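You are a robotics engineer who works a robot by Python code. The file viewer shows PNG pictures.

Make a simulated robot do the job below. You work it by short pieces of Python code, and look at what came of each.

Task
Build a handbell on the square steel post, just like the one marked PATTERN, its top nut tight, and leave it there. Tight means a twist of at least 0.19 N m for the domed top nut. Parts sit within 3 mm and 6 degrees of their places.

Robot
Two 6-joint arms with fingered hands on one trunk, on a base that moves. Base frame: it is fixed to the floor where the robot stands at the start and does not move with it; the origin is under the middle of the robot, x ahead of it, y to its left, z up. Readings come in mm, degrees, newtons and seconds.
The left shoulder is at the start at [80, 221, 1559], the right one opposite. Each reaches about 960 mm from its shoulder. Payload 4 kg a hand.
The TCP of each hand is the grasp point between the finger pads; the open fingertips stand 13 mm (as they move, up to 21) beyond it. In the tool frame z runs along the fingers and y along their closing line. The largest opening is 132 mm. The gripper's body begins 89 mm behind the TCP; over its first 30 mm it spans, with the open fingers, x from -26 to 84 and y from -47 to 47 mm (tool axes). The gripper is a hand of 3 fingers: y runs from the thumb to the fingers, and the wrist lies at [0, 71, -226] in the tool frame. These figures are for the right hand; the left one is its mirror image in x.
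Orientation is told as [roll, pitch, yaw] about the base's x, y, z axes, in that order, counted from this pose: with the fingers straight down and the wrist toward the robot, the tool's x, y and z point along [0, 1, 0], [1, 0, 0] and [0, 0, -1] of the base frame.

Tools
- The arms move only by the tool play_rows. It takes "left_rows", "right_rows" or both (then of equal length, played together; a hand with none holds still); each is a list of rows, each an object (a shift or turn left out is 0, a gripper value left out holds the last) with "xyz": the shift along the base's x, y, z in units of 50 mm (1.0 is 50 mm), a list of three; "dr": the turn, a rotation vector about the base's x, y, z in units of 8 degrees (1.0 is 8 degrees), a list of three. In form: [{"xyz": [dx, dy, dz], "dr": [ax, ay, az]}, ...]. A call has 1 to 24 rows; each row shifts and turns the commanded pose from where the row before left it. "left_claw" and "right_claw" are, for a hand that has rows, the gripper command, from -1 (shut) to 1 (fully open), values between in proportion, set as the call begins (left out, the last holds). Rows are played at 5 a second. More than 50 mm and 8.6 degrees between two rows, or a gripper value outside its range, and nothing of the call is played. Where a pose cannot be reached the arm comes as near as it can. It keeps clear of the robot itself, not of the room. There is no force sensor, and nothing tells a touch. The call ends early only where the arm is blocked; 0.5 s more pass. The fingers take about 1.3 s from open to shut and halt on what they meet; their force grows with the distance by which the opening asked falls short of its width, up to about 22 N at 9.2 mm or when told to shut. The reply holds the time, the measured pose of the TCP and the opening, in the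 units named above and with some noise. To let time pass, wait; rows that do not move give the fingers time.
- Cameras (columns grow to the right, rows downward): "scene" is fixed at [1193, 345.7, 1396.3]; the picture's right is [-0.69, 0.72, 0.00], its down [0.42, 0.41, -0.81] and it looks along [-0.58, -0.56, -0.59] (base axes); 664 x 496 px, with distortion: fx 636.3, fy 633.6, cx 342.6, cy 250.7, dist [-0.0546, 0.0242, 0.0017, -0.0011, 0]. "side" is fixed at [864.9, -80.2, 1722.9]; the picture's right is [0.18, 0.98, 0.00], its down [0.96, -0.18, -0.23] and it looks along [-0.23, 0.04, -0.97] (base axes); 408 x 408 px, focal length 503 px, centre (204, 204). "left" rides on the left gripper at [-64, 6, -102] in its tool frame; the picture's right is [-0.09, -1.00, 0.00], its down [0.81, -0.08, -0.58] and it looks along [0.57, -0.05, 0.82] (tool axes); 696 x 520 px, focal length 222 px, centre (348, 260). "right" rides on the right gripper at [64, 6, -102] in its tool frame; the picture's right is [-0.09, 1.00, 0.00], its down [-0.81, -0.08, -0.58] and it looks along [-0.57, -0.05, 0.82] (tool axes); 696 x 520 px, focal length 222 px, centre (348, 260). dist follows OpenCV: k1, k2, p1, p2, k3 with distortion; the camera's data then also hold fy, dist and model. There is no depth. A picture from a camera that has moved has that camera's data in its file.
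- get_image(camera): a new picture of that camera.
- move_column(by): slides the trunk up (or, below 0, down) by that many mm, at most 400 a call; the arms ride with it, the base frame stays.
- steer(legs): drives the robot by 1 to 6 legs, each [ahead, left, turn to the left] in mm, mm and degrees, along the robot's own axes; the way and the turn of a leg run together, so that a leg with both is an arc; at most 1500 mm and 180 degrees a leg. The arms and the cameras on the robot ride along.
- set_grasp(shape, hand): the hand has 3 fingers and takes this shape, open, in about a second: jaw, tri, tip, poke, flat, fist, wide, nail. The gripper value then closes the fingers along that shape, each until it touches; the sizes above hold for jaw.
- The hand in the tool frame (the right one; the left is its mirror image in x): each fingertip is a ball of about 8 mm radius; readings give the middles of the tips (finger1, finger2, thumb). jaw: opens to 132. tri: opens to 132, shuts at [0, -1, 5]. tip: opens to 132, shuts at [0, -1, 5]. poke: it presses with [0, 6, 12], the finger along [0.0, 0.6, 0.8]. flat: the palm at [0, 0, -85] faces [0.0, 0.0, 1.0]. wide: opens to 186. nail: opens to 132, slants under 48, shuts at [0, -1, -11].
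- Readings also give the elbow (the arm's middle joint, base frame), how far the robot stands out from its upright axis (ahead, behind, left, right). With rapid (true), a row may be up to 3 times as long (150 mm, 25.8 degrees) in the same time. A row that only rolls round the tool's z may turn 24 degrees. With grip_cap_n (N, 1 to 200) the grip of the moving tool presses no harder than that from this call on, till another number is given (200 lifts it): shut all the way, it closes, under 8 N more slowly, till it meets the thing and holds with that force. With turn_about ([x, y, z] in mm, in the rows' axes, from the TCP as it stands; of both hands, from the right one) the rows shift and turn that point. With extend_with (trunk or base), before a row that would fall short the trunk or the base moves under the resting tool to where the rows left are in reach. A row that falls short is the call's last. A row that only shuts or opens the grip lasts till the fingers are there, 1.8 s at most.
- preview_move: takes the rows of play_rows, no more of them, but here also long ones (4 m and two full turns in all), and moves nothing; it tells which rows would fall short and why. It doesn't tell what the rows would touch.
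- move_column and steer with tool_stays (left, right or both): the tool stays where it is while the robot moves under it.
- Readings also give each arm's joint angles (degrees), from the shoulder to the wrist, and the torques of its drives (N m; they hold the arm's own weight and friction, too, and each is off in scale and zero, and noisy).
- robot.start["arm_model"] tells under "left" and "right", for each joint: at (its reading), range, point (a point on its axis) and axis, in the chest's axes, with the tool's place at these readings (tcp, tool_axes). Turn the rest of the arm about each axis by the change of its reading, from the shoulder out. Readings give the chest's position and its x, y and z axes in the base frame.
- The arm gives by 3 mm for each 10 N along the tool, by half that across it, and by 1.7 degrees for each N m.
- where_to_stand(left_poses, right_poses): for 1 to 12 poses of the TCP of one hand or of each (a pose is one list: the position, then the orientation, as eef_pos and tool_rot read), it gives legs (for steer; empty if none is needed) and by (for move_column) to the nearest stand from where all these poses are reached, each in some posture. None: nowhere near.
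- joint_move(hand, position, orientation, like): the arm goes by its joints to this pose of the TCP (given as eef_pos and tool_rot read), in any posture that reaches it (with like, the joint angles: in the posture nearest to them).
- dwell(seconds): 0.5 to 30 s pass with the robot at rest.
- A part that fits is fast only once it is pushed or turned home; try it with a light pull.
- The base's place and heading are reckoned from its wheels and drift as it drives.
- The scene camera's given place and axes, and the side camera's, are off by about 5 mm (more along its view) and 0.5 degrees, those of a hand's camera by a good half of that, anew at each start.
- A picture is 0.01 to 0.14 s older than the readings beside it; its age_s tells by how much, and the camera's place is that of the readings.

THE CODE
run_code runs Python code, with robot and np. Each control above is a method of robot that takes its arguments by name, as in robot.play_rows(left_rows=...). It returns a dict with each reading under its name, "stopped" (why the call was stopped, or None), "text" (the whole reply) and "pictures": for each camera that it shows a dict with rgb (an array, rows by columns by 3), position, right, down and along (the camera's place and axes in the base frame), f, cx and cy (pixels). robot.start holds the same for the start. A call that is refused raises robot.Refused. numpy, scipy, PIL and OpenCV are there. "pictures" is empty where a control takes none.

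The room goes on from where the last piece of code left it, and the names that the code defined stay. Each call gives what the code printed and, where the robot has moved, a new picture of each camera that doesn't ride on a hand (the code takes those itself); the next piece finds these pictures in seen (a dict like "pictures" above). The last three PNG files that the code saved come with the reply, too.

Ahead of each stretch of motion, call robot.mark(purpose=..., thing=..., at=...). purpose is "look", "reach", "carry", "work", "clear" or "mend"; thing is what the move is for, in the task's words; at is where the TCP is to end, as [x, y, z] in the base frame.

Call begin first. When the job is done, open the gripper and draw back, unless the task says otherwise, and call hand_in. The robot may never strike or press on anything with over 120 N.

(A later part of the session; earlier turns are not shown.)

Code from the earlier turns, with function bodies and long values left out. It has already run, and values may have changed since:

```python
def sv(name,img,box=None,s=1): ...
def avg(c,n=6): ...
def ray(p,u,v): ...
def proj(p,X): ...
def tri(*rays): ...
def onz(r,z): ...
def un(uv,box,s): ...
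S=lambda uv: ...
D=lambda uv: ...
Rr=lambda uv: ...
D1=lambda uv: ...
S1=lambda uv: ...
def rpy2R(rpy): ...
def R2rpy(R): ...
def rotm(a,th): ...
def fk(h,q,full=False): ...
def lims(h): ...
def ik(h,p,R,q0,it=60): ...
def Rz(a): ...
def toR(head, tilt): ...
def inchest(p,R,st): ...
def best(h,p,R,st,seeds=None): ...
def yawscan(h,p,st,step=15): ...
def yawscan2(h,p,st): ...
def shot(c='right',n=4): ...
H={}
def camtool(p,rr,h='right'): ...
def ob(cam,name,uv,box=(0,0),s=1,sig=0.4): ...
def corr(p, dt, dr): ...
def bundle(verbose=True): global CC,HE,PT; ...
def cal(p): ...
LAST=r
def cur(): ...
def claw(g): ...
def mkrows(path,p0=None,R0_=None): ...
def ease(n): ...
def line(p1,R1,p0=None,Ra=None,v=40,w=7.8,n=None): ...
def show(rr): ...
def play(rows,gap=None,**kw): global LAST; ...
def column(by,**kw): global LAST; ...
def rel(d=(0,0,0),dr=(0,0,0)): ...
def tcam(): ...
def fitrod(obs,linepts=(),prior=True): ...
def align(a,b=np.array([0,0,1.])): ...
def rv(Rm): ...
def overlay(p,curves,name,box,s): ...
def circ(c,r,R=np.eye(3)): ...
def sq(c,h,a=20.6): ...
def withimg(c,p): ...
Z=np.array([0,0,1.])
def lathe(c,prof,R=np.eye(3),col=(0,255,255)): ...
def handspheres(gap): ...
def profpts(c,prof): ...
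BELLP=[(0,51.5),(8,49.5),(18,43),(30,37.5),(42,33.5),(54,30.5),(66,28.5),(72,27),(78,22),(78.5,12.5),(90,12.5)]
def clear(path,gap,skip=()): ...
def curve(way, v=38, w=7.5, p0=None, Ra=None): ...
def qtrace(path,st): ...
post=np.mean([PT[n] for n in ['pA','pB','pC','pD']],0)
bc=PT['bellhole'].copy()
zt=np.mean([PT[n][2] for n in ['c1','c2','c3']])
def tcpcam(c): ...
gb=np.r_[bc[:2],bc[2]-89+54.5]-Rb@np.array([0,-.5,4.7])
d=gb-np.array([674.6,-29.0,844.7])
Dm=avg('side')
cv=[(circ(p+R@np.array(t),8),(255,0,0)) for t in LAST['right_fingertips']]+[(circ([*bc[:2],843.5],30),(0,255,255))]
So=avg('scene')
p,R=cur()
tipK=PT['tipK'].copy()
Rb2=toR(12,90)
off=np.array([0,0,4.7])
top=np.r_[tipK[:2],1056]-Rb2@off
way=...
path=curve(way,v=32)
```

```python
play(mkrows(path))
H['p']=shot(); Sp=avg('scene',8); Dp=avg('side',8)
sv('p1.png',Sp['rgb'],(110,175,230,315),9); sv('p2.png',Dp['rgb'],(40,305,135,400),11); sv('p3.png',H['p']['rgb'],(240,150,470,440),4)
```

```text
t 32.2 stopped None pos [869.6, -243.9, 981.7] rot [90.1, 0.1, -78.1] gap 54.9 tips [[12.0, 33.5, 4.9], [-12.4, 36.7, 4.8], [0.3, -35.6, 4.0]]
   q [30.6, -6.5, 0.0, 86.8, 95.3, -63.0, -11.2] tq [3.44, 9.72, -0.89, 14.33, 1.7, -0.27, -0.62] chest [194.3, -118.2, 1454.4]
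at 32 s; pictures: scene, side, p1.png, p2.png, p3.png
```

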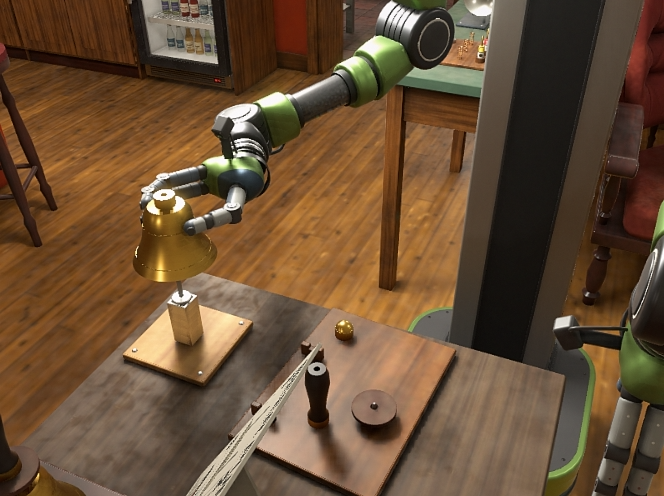

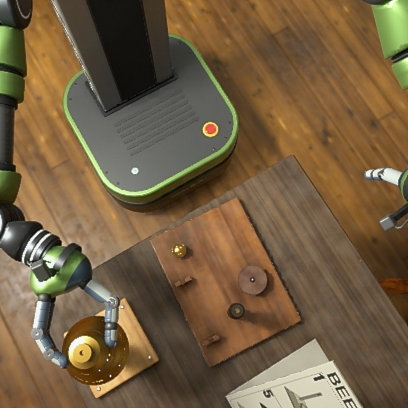

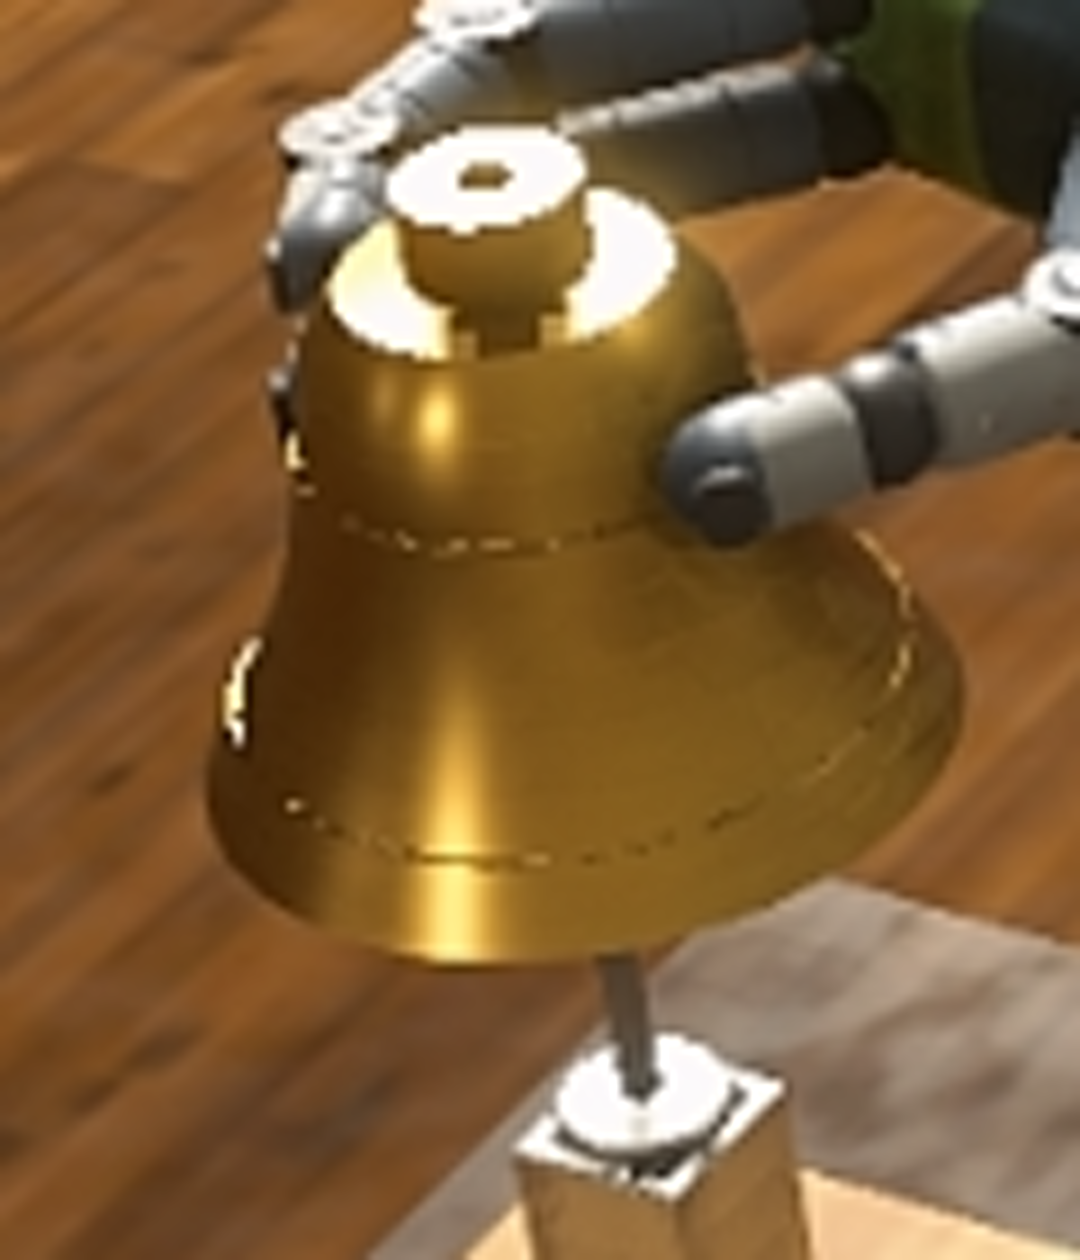

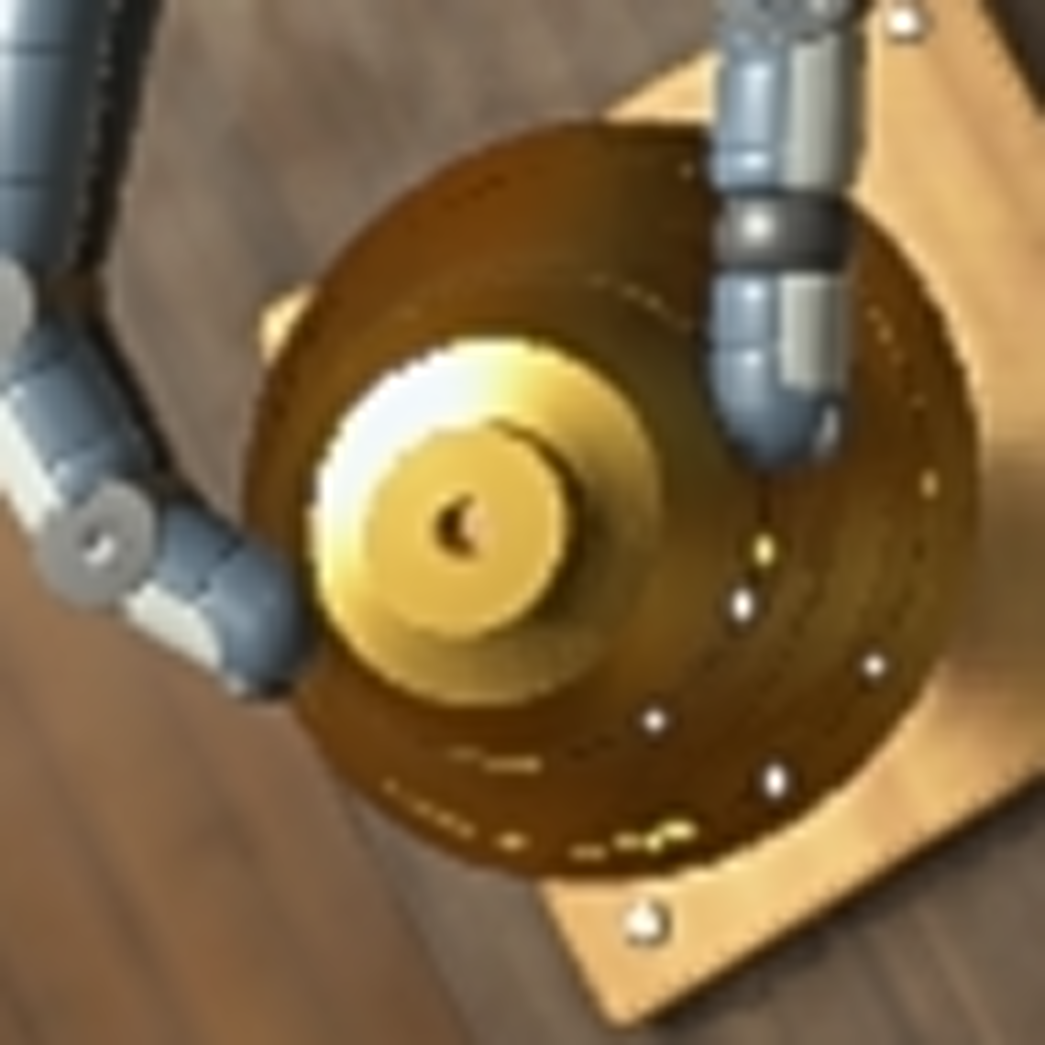

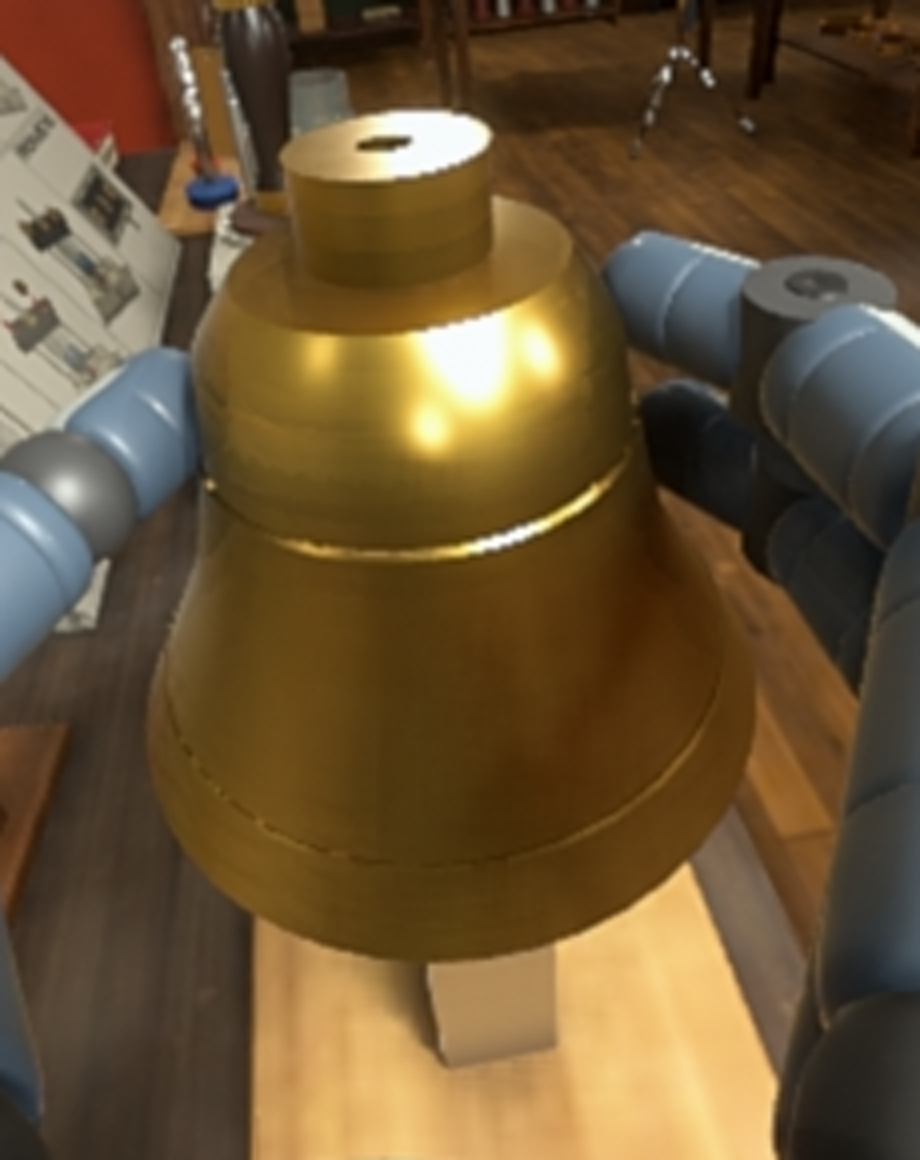

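```python
SC=lambda uv,b,s:ray(CC['scene'],*un(uv,b,s)); SD=lambda uv,b,s:ray(CC['side'],*un(uv,b,s))
hole,e=tri(SC((486,176),(110,175),9),SD((465,528),(40,305),11)); print(hole,e)
tipF,e=tri(SC((196,152),(150,205),12),SD((236,468),(75,330),20)); print('tip fixed cams',tipF,e, 'base',tri(SC((374,1092),(150,205),12),SD((560,382),(75,330),20)))
print('hole side',onz(SD((465,528),(40,305),11),hole[2]),'rim',onz(SD((611,501.5),(40,305),11),hole[2]-88))
print('hand',tri(SC((486,176),(110,175),9),SD((465,528),(40,305),11),ray(cal(H['p']),*un((385,143),(240,150),4))))
cv=lathe(hole-Z*89.5,[(0,51.3),(76,22.3),(89.5,12.5),(89.5,3.2)])+[(np.array([np.r_[post[:2],860],tipK]),(255,0,0))]
overlay(withimg('scene',Sp),cv,'p1.png',(110,175,230,315),9); overlay(withimg('side',Dp),cv,'p2.png',(40,305,135,400),11)
```

```text
[ 874.66 -242.14 1015.28] [0.01, 0.01]
tip fixed cams [ 876.68 -243.21  983.58] [0.02, 0.02] base (array([ 876.55, -243.26,  861.39]), [0.15, 0.15])
hole side [ 874.65 -242.14 1015.28] rim [ 875.81 -242.05  927.28]
hand (array([ 874.84, -241.96, 1015.89]), [0.41, 0.2, 0.41])
at 32 s; pictures: p1.png, p2.png
```

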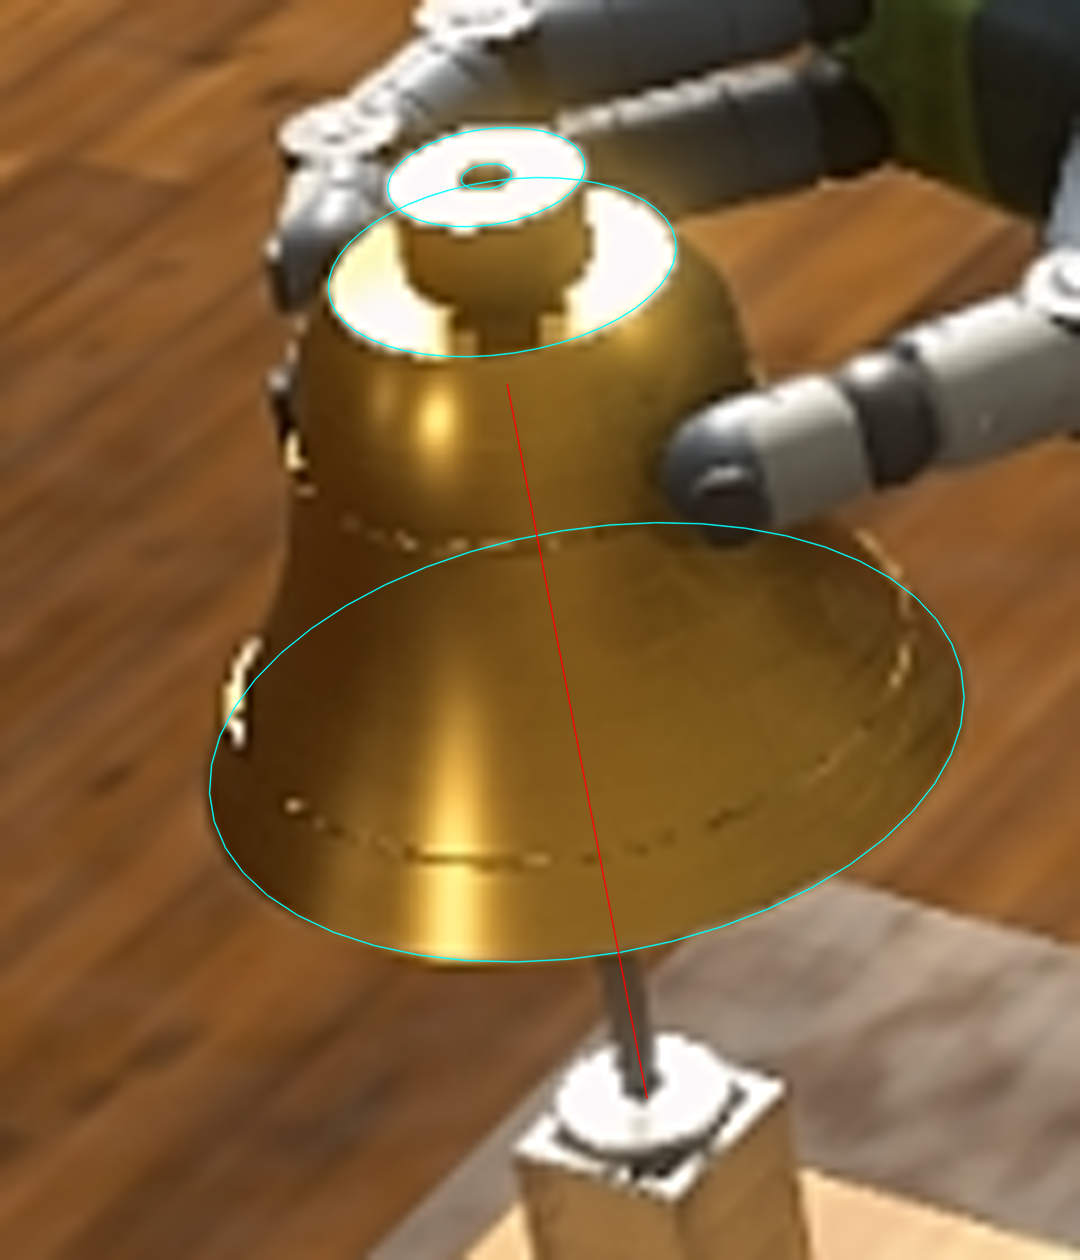

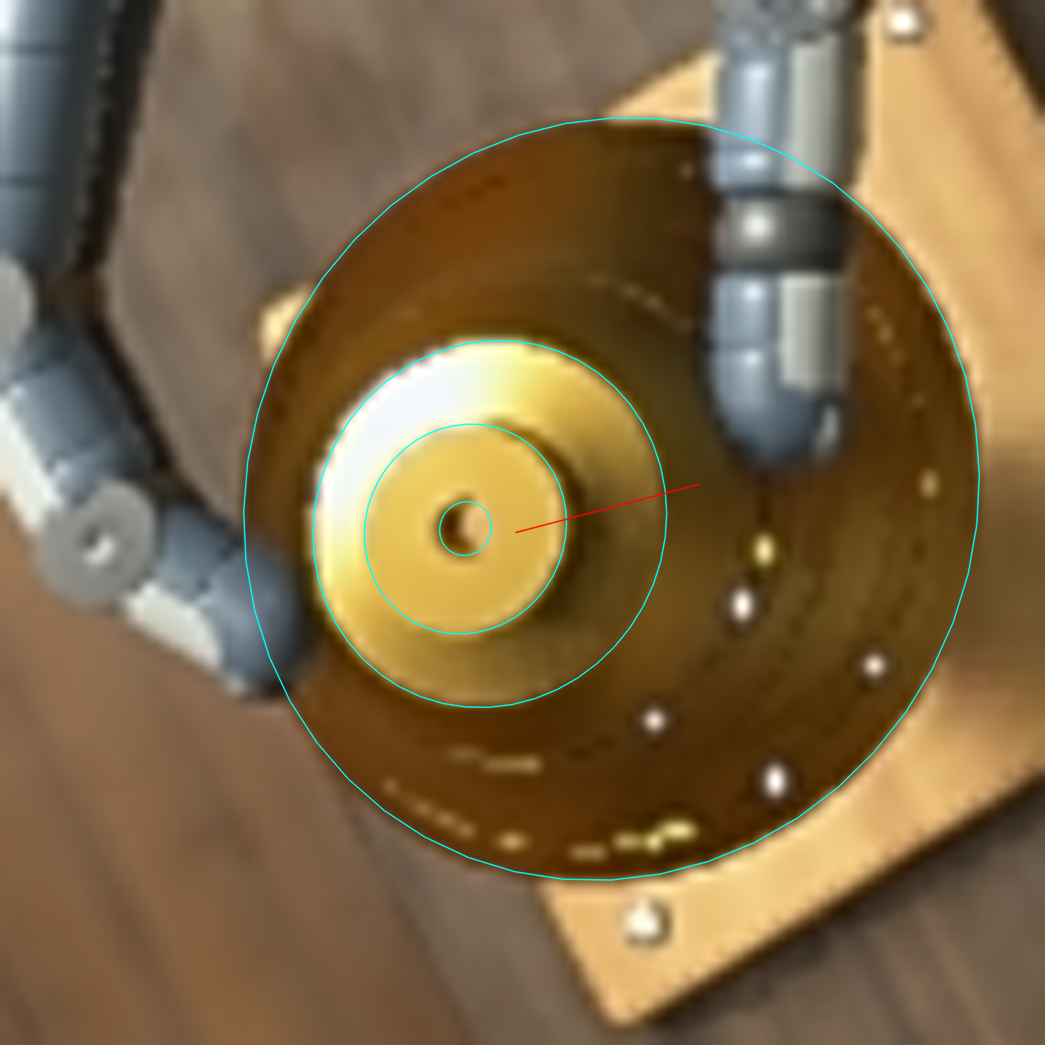

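```python
play([rel((1.9,-1.1,-5)),rel((0,0,-4))])
Sp=avg('scene',8); Dp=avg('side',8)
tg=np.r_[876.65,-243.22,hole[2]-9]
cv=lathe(tg-Z*89.5,[(0,51.3),(76,22.3),(89.5,12.5),(89.5,3.2)])
overlay(withimg('scene',Sp),cv,'p1.png',(135,180,195,230),18); overlay(withimg('side',Dp),cv,'p2.png',(58,328,112,378),20)
```

```text
t 32.9 stopped None pos [872.3, -243.9, 973.2] rot [90.2, 0.1, -78.1] gap 54.9 tips [[12.0, 33.5, 4.9], [-12.4, 36.7, 4.8], [0.3, -35.6, 4.0]]
   q [30.7, -5.6, 0.0, 84.3, 96.2, -63.3, -13.0] tq [1.95, 10.51, -0.37, 12.69, 1.88, -0.35, -0.64] chest [194.5, -118.3, 1454.4]
at 33 s; pictures: scene, side, p1.png, p2.png
```

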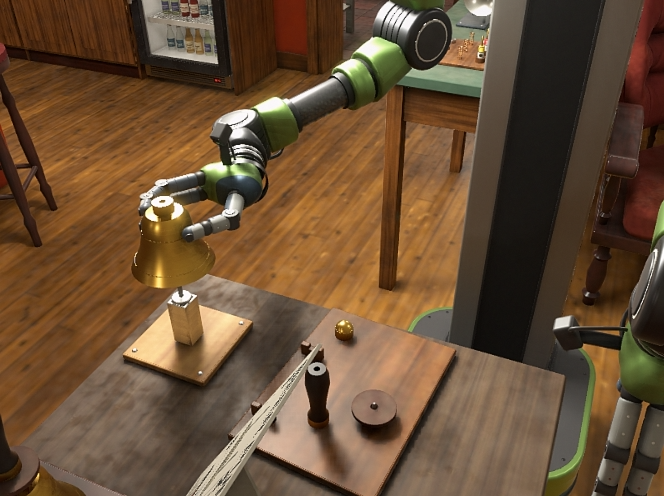

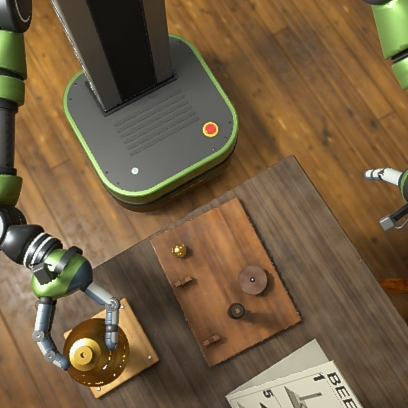

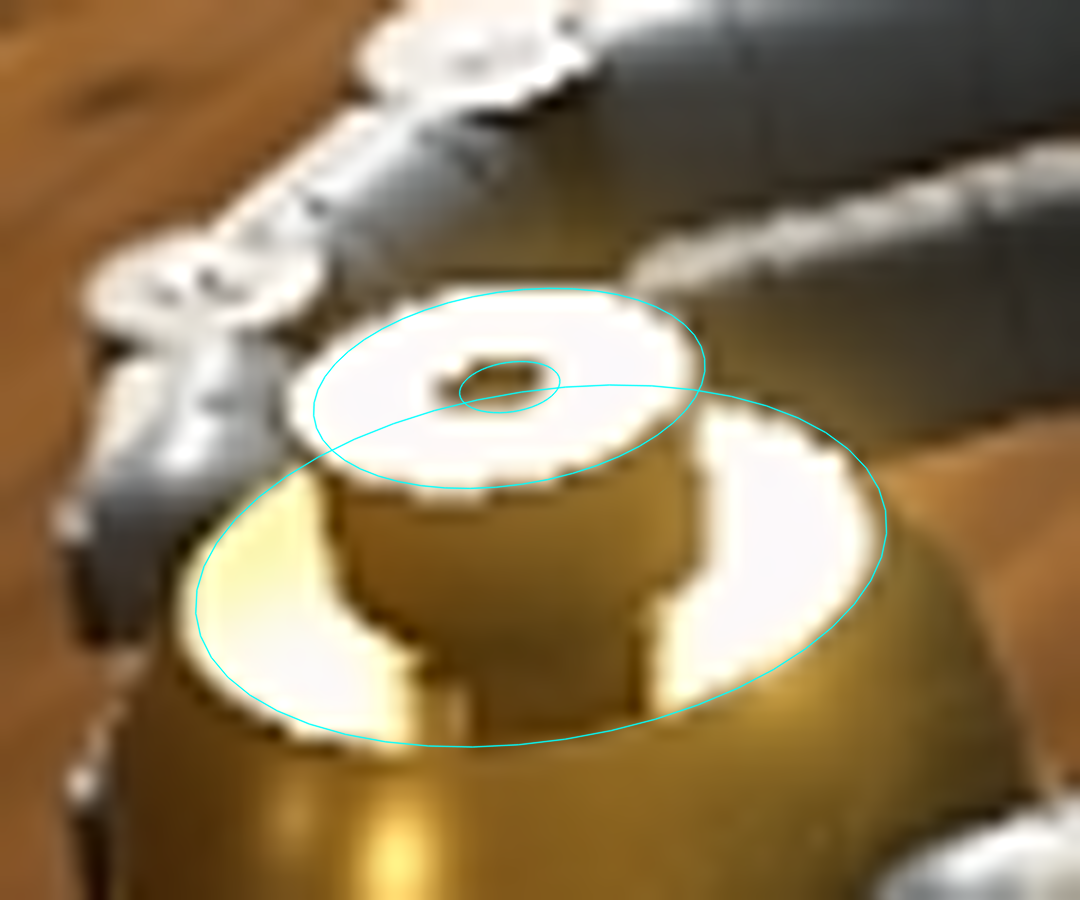

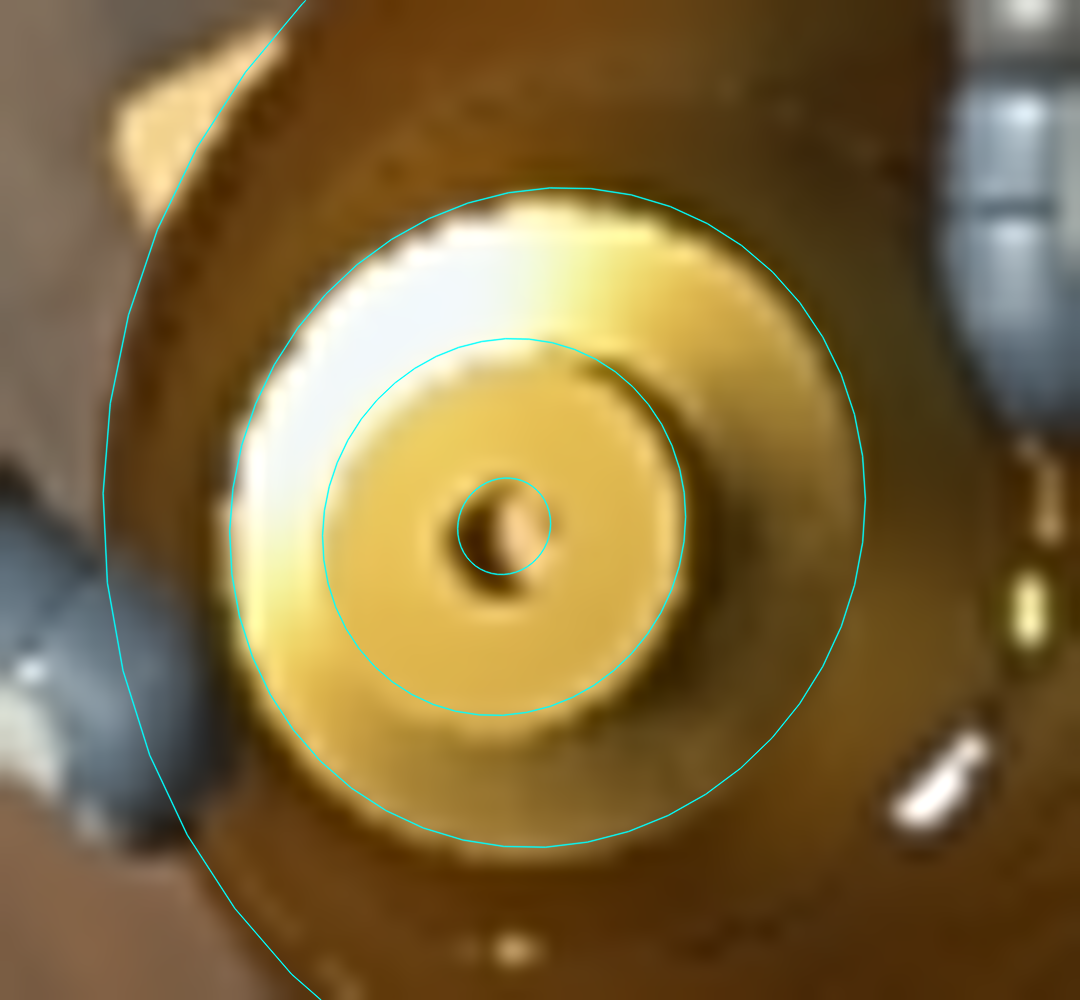

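```python
play([rel((-.8,.5,-1.5)),rel((0,0,-2)),rel((0,0,-2.5)),rel((0,0,-3))])
Sp=avg('scene',8); Dp=avg('side',8); H['q']=shot()
tg=np.r_[876.65,-243.22,hole[2]-18]
cv=lathe(tg-Z*89.5,[(0,51.3),(76,22.3),(89.5,12.5),(89.5,3.2)])
overlay(withimg('scene',Sp),cv,'p1.png',(135,185,195,235),14); overlay(withimg('side',Dp),cv,'p2.png',(58,328,112,378),16); sv('p3.png',H['q']['rgb'],(240,150,470,440),4)
```

```text
t 34.2 stopped None pos [872.1, -244.5, 962.7] rot [90.0, 0.0, -78.1] gap 54.9 tips [[12.0, 33.5, 4.9], [-12.4, 36.7, 4.8], [0.3, -35.6, 4.0]]
   q [30.7, -5.2, 0.0, 82.1, 97.0, -63.5, -14.9] tq [3.63, 10.43, -1.31, 13.27, 1.99, -0.59, -0.73] chest [194.4, -118.2, 1454.4]
at 34 s; pictures: scene, side, p1.png, p2.png, p3.png
```

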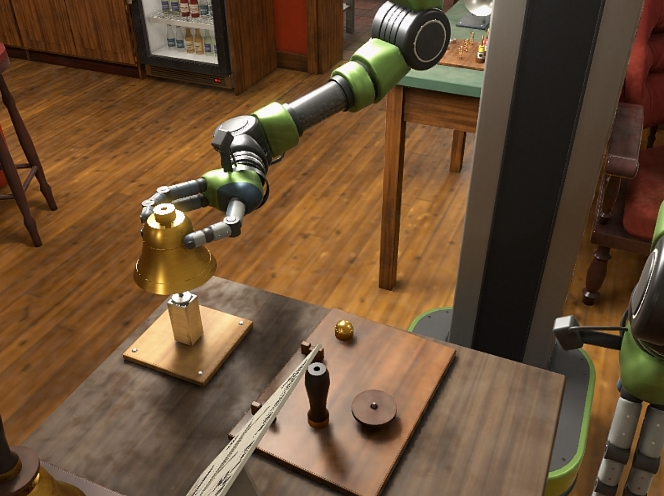

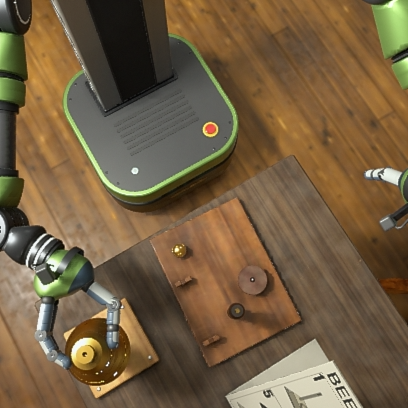

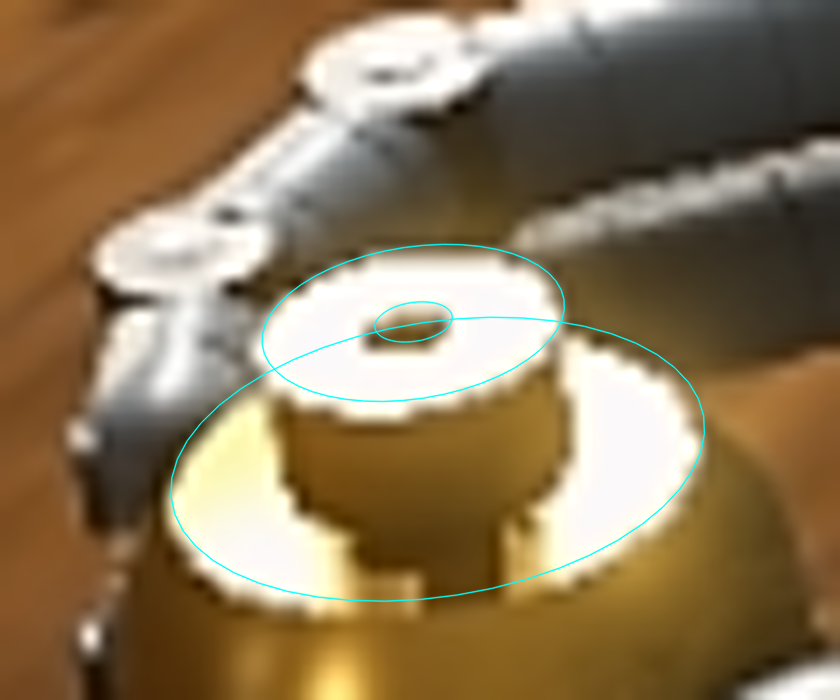

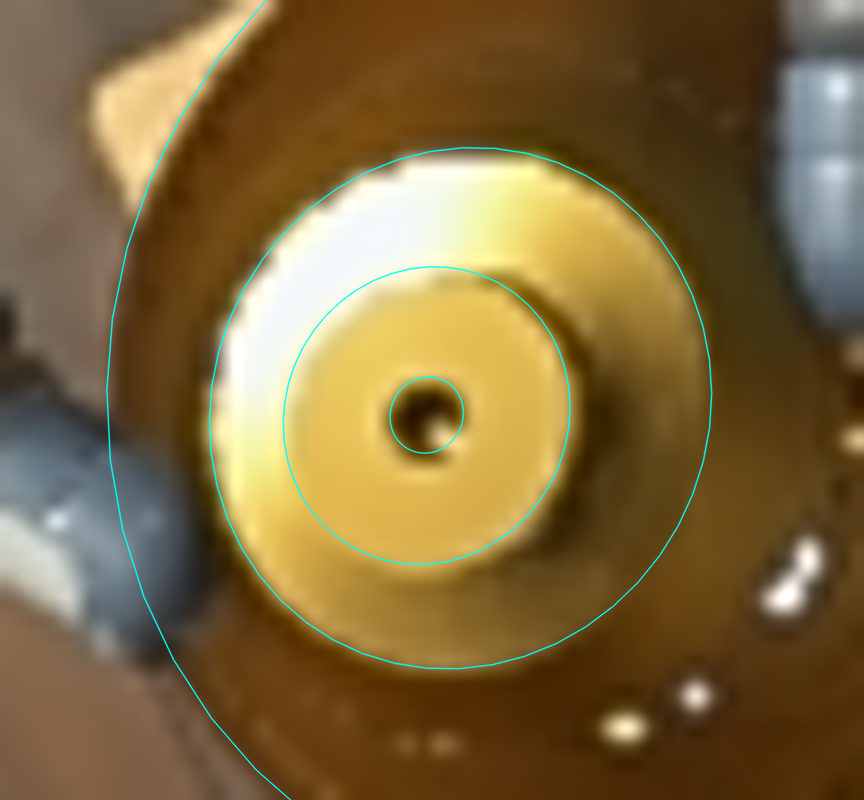

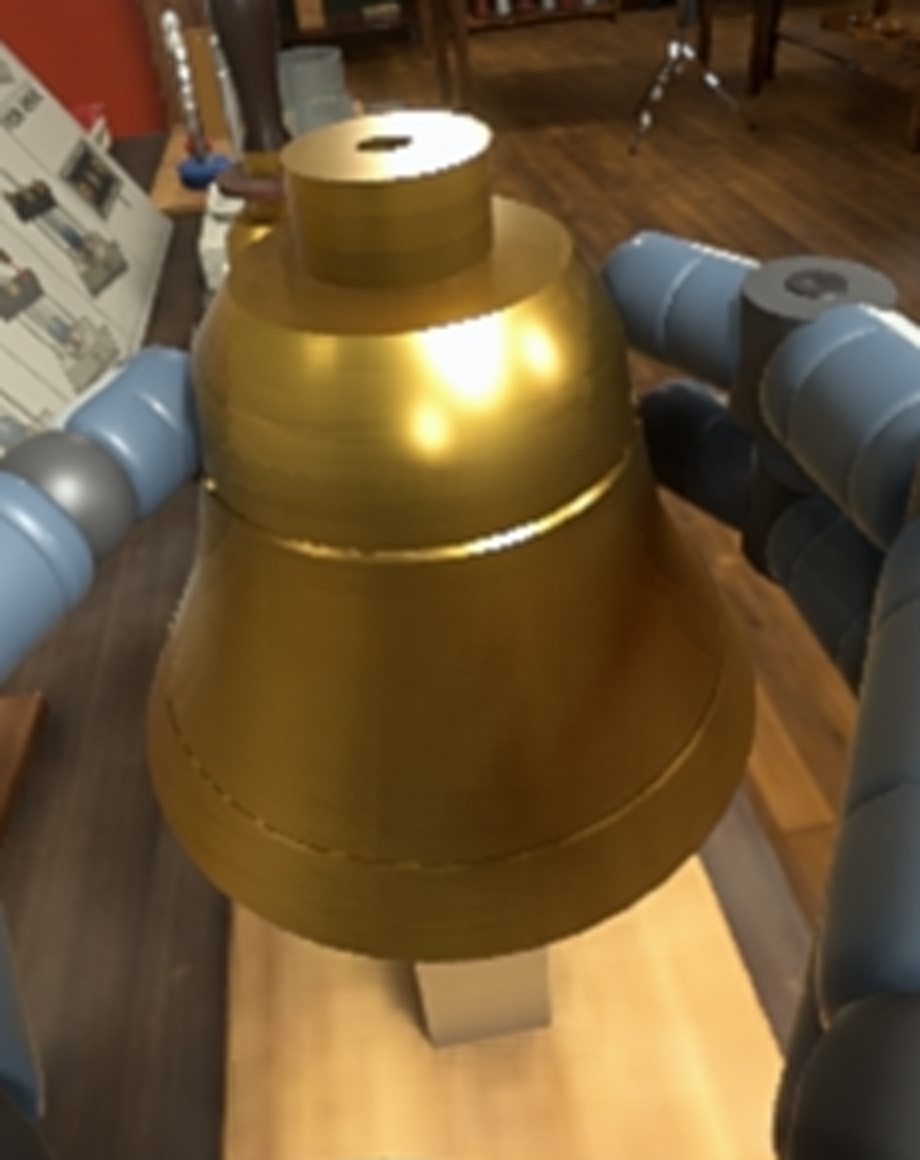

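```python
play([rel((-.2,.2,-5))]+[rel((0,0,-z)) for z in [8,11,14,16,16,16,13,9]])
Sp=avg('scene',8); Dp=avg('side',8); H['r']=shot()
tg=np.r_[876.65,-243.22,996.5-108]
cv=lathe(tg-Z*89.5,[(0,51.3),(76,22.3),(89.5,12.5),(89.5,3.2)])+[(np.array([tg,tipK]),(255,0,0))]
overlay(withimg('scene',Sp),cv,'p1.png',(130,205,240,365),7); overlay(withimg('side',Dp),cv,'p2.png',(65,310,145,390),12); sv('p3.png',H['r']['rgb'],(240,0,470,440),3)
```

```text
t 36.4 stopped None pos [871.0, -244.5, 856.2] rot [90.2, 0.2, -78.1] gap 54.9 tips [[12.0, 33.5, 4.9], [-12.4, 36.7, 4.8], [0.3, -35.6, 4.0]]
   q [30.8, 4.9, 0.0, 50.0, 106.9, -68.2, -38.6] tq [3.24, 12.26, -1.17, 10.12, 1.32, -0.9, -0.66] chest [194.7, -118.3, 1454.4]
at 36 s; pictures: scene, side, p1.png, p2.png, p3.png
```

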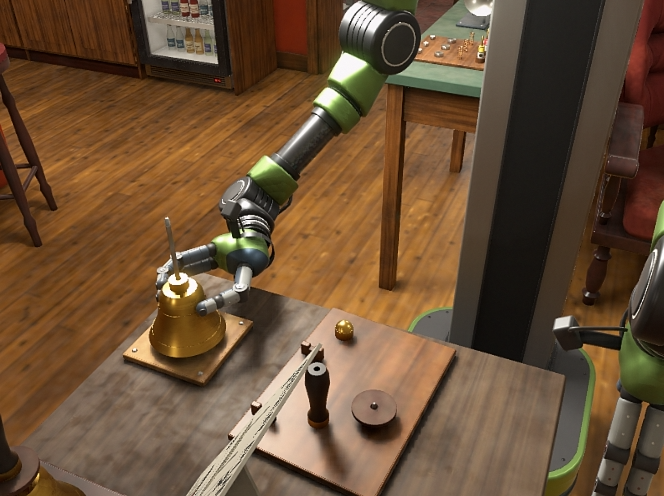

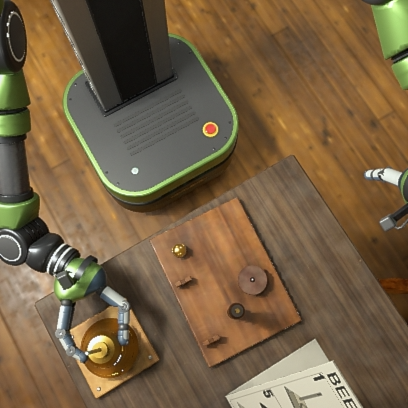

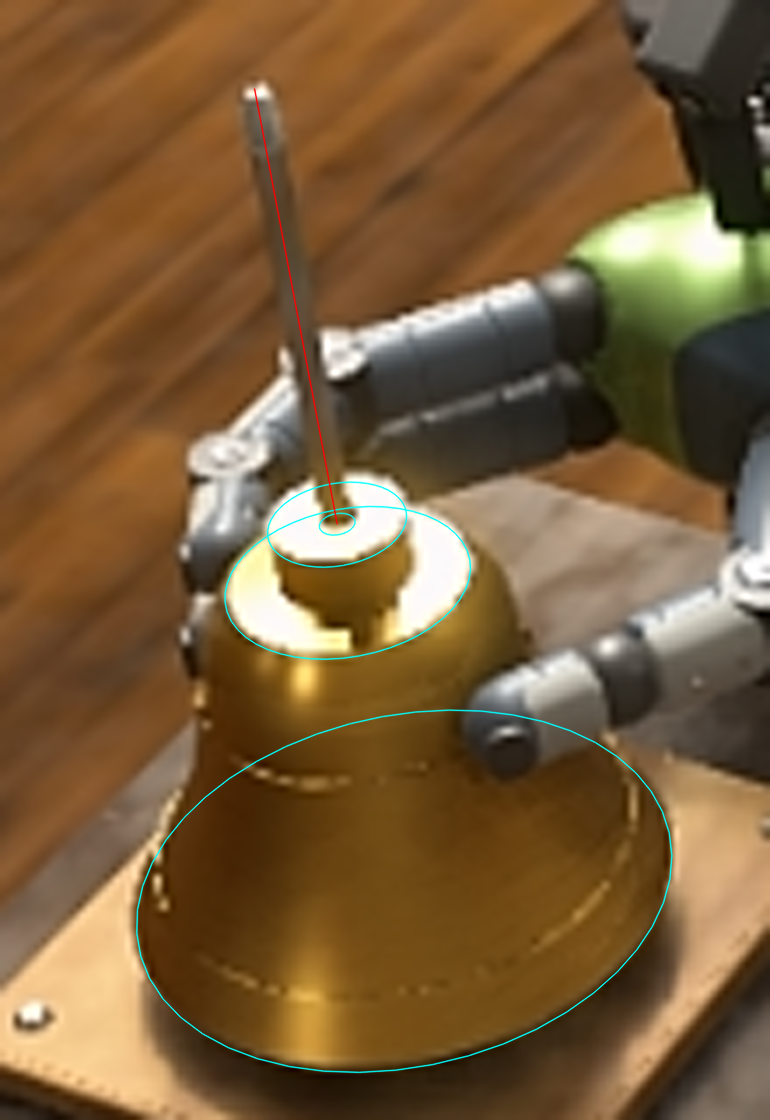

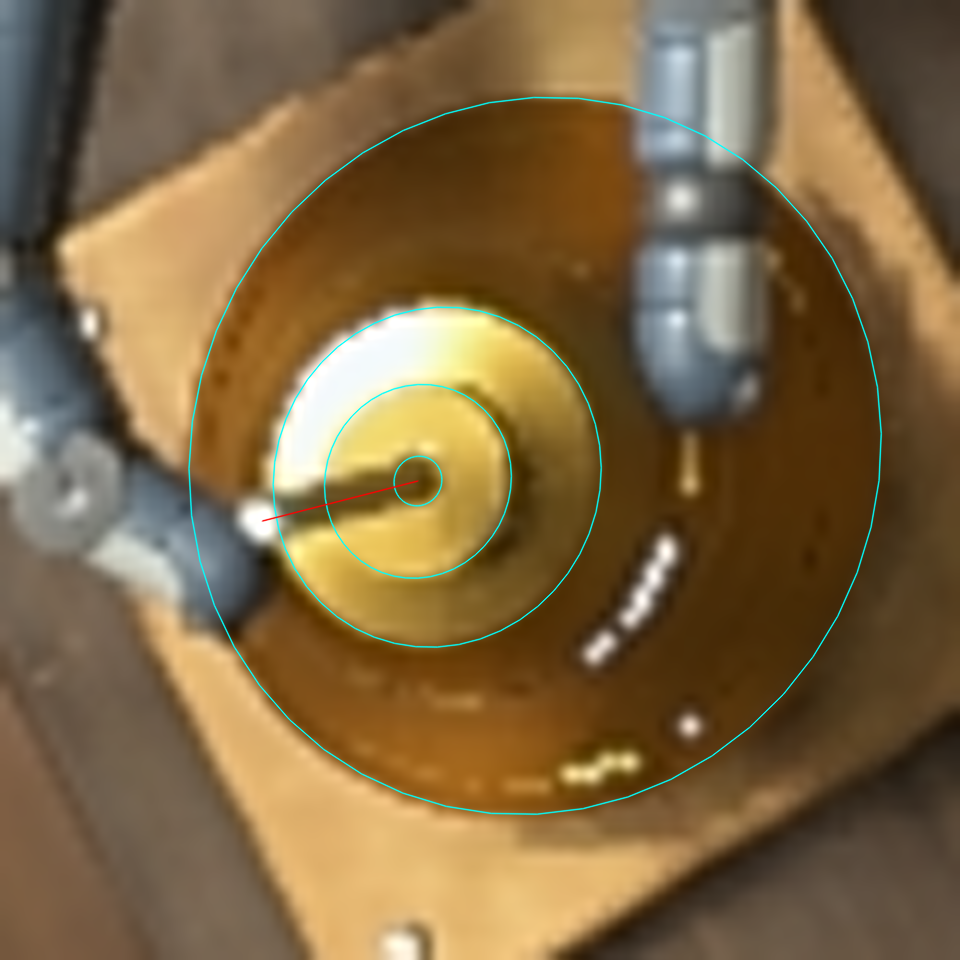

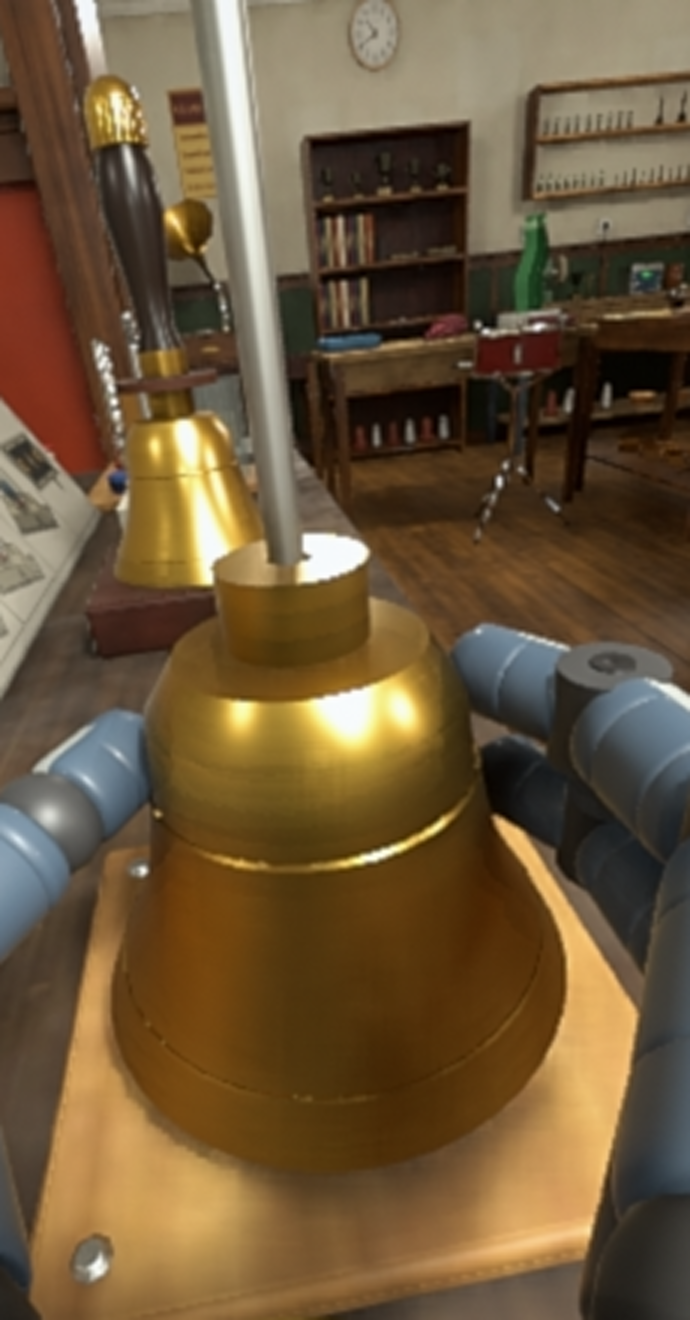

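```python
play([rel((.4,.4,-4)),rel((0,0,-3)),rel((0,0,-2))])
```

```text
t 37.3 stopped None pos [871.9, -242.4, 845.8] rot [90.2, 0.1, -78.1] gap 54.9 tips [[12.0, 33.5, 4.9], [-12.4, 36.7, 4.8], [0.3, -35.6, 4.0]]
   q [30.5, 6.8, 0.0, 45.4, 108.1, -68.8, -41.5] tq [2.14, 12.82, -0.82, 10.49, 1.29, -0.97, -0.58] chest [194.4, -118.3, 1454.4]
at 37 s; pictures: scene, side
```

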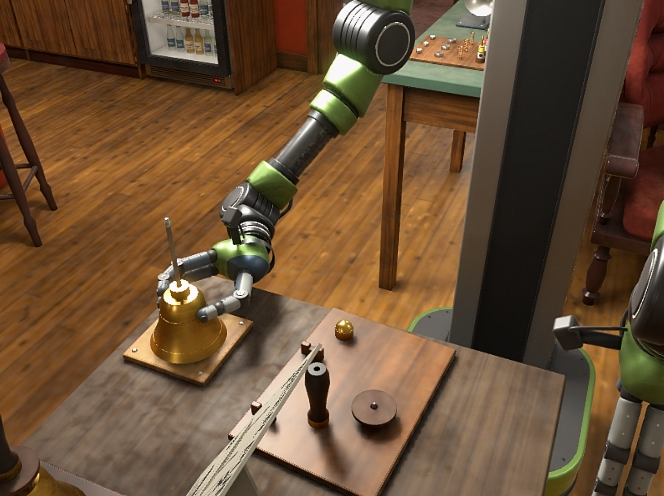

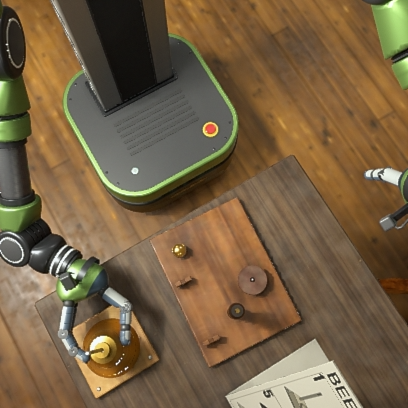

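```python
play([rel((0,0,-1.5)),rel((0,0,-1.5))])
Sp=avg('scene',8); H['s']=shot()
tg=np.r_[876.65,-243.22,877.5]
cv=lathe(tg-Z*89.5,[(0,51.3),(76,22.3),(89.5,12.5),(89.5,3.2)])+[(np.array([tg,tipK]),(255,0,0))]
overlay(withimg('scene',Sp),cv,'p1.png',(130,205,240,375),7); sv('p3.png',H['s']['rgb'],(240,0,470,440),3)
```

```text
t 38.0 stopped None pos [872.8, -244.3, 845.7] rot [90.5, 0.1, -78.1] gap 54.5 tips [[12.0, 33.5, 4.9], [-12.4, 36.7, 4.8], [0.3, -35.6, 4.0]]
   q [30.6, 7.5, 0.0, 43.9, 108.4, -69.2, -42.5] tq [2.56, 9.46, -1.33, 5.03, 0.17, 0.08, 0.37] chest [193.2, -118.1, 1455.7]
at 38 s; pictures: scene, side, p1.png, p3.png
```

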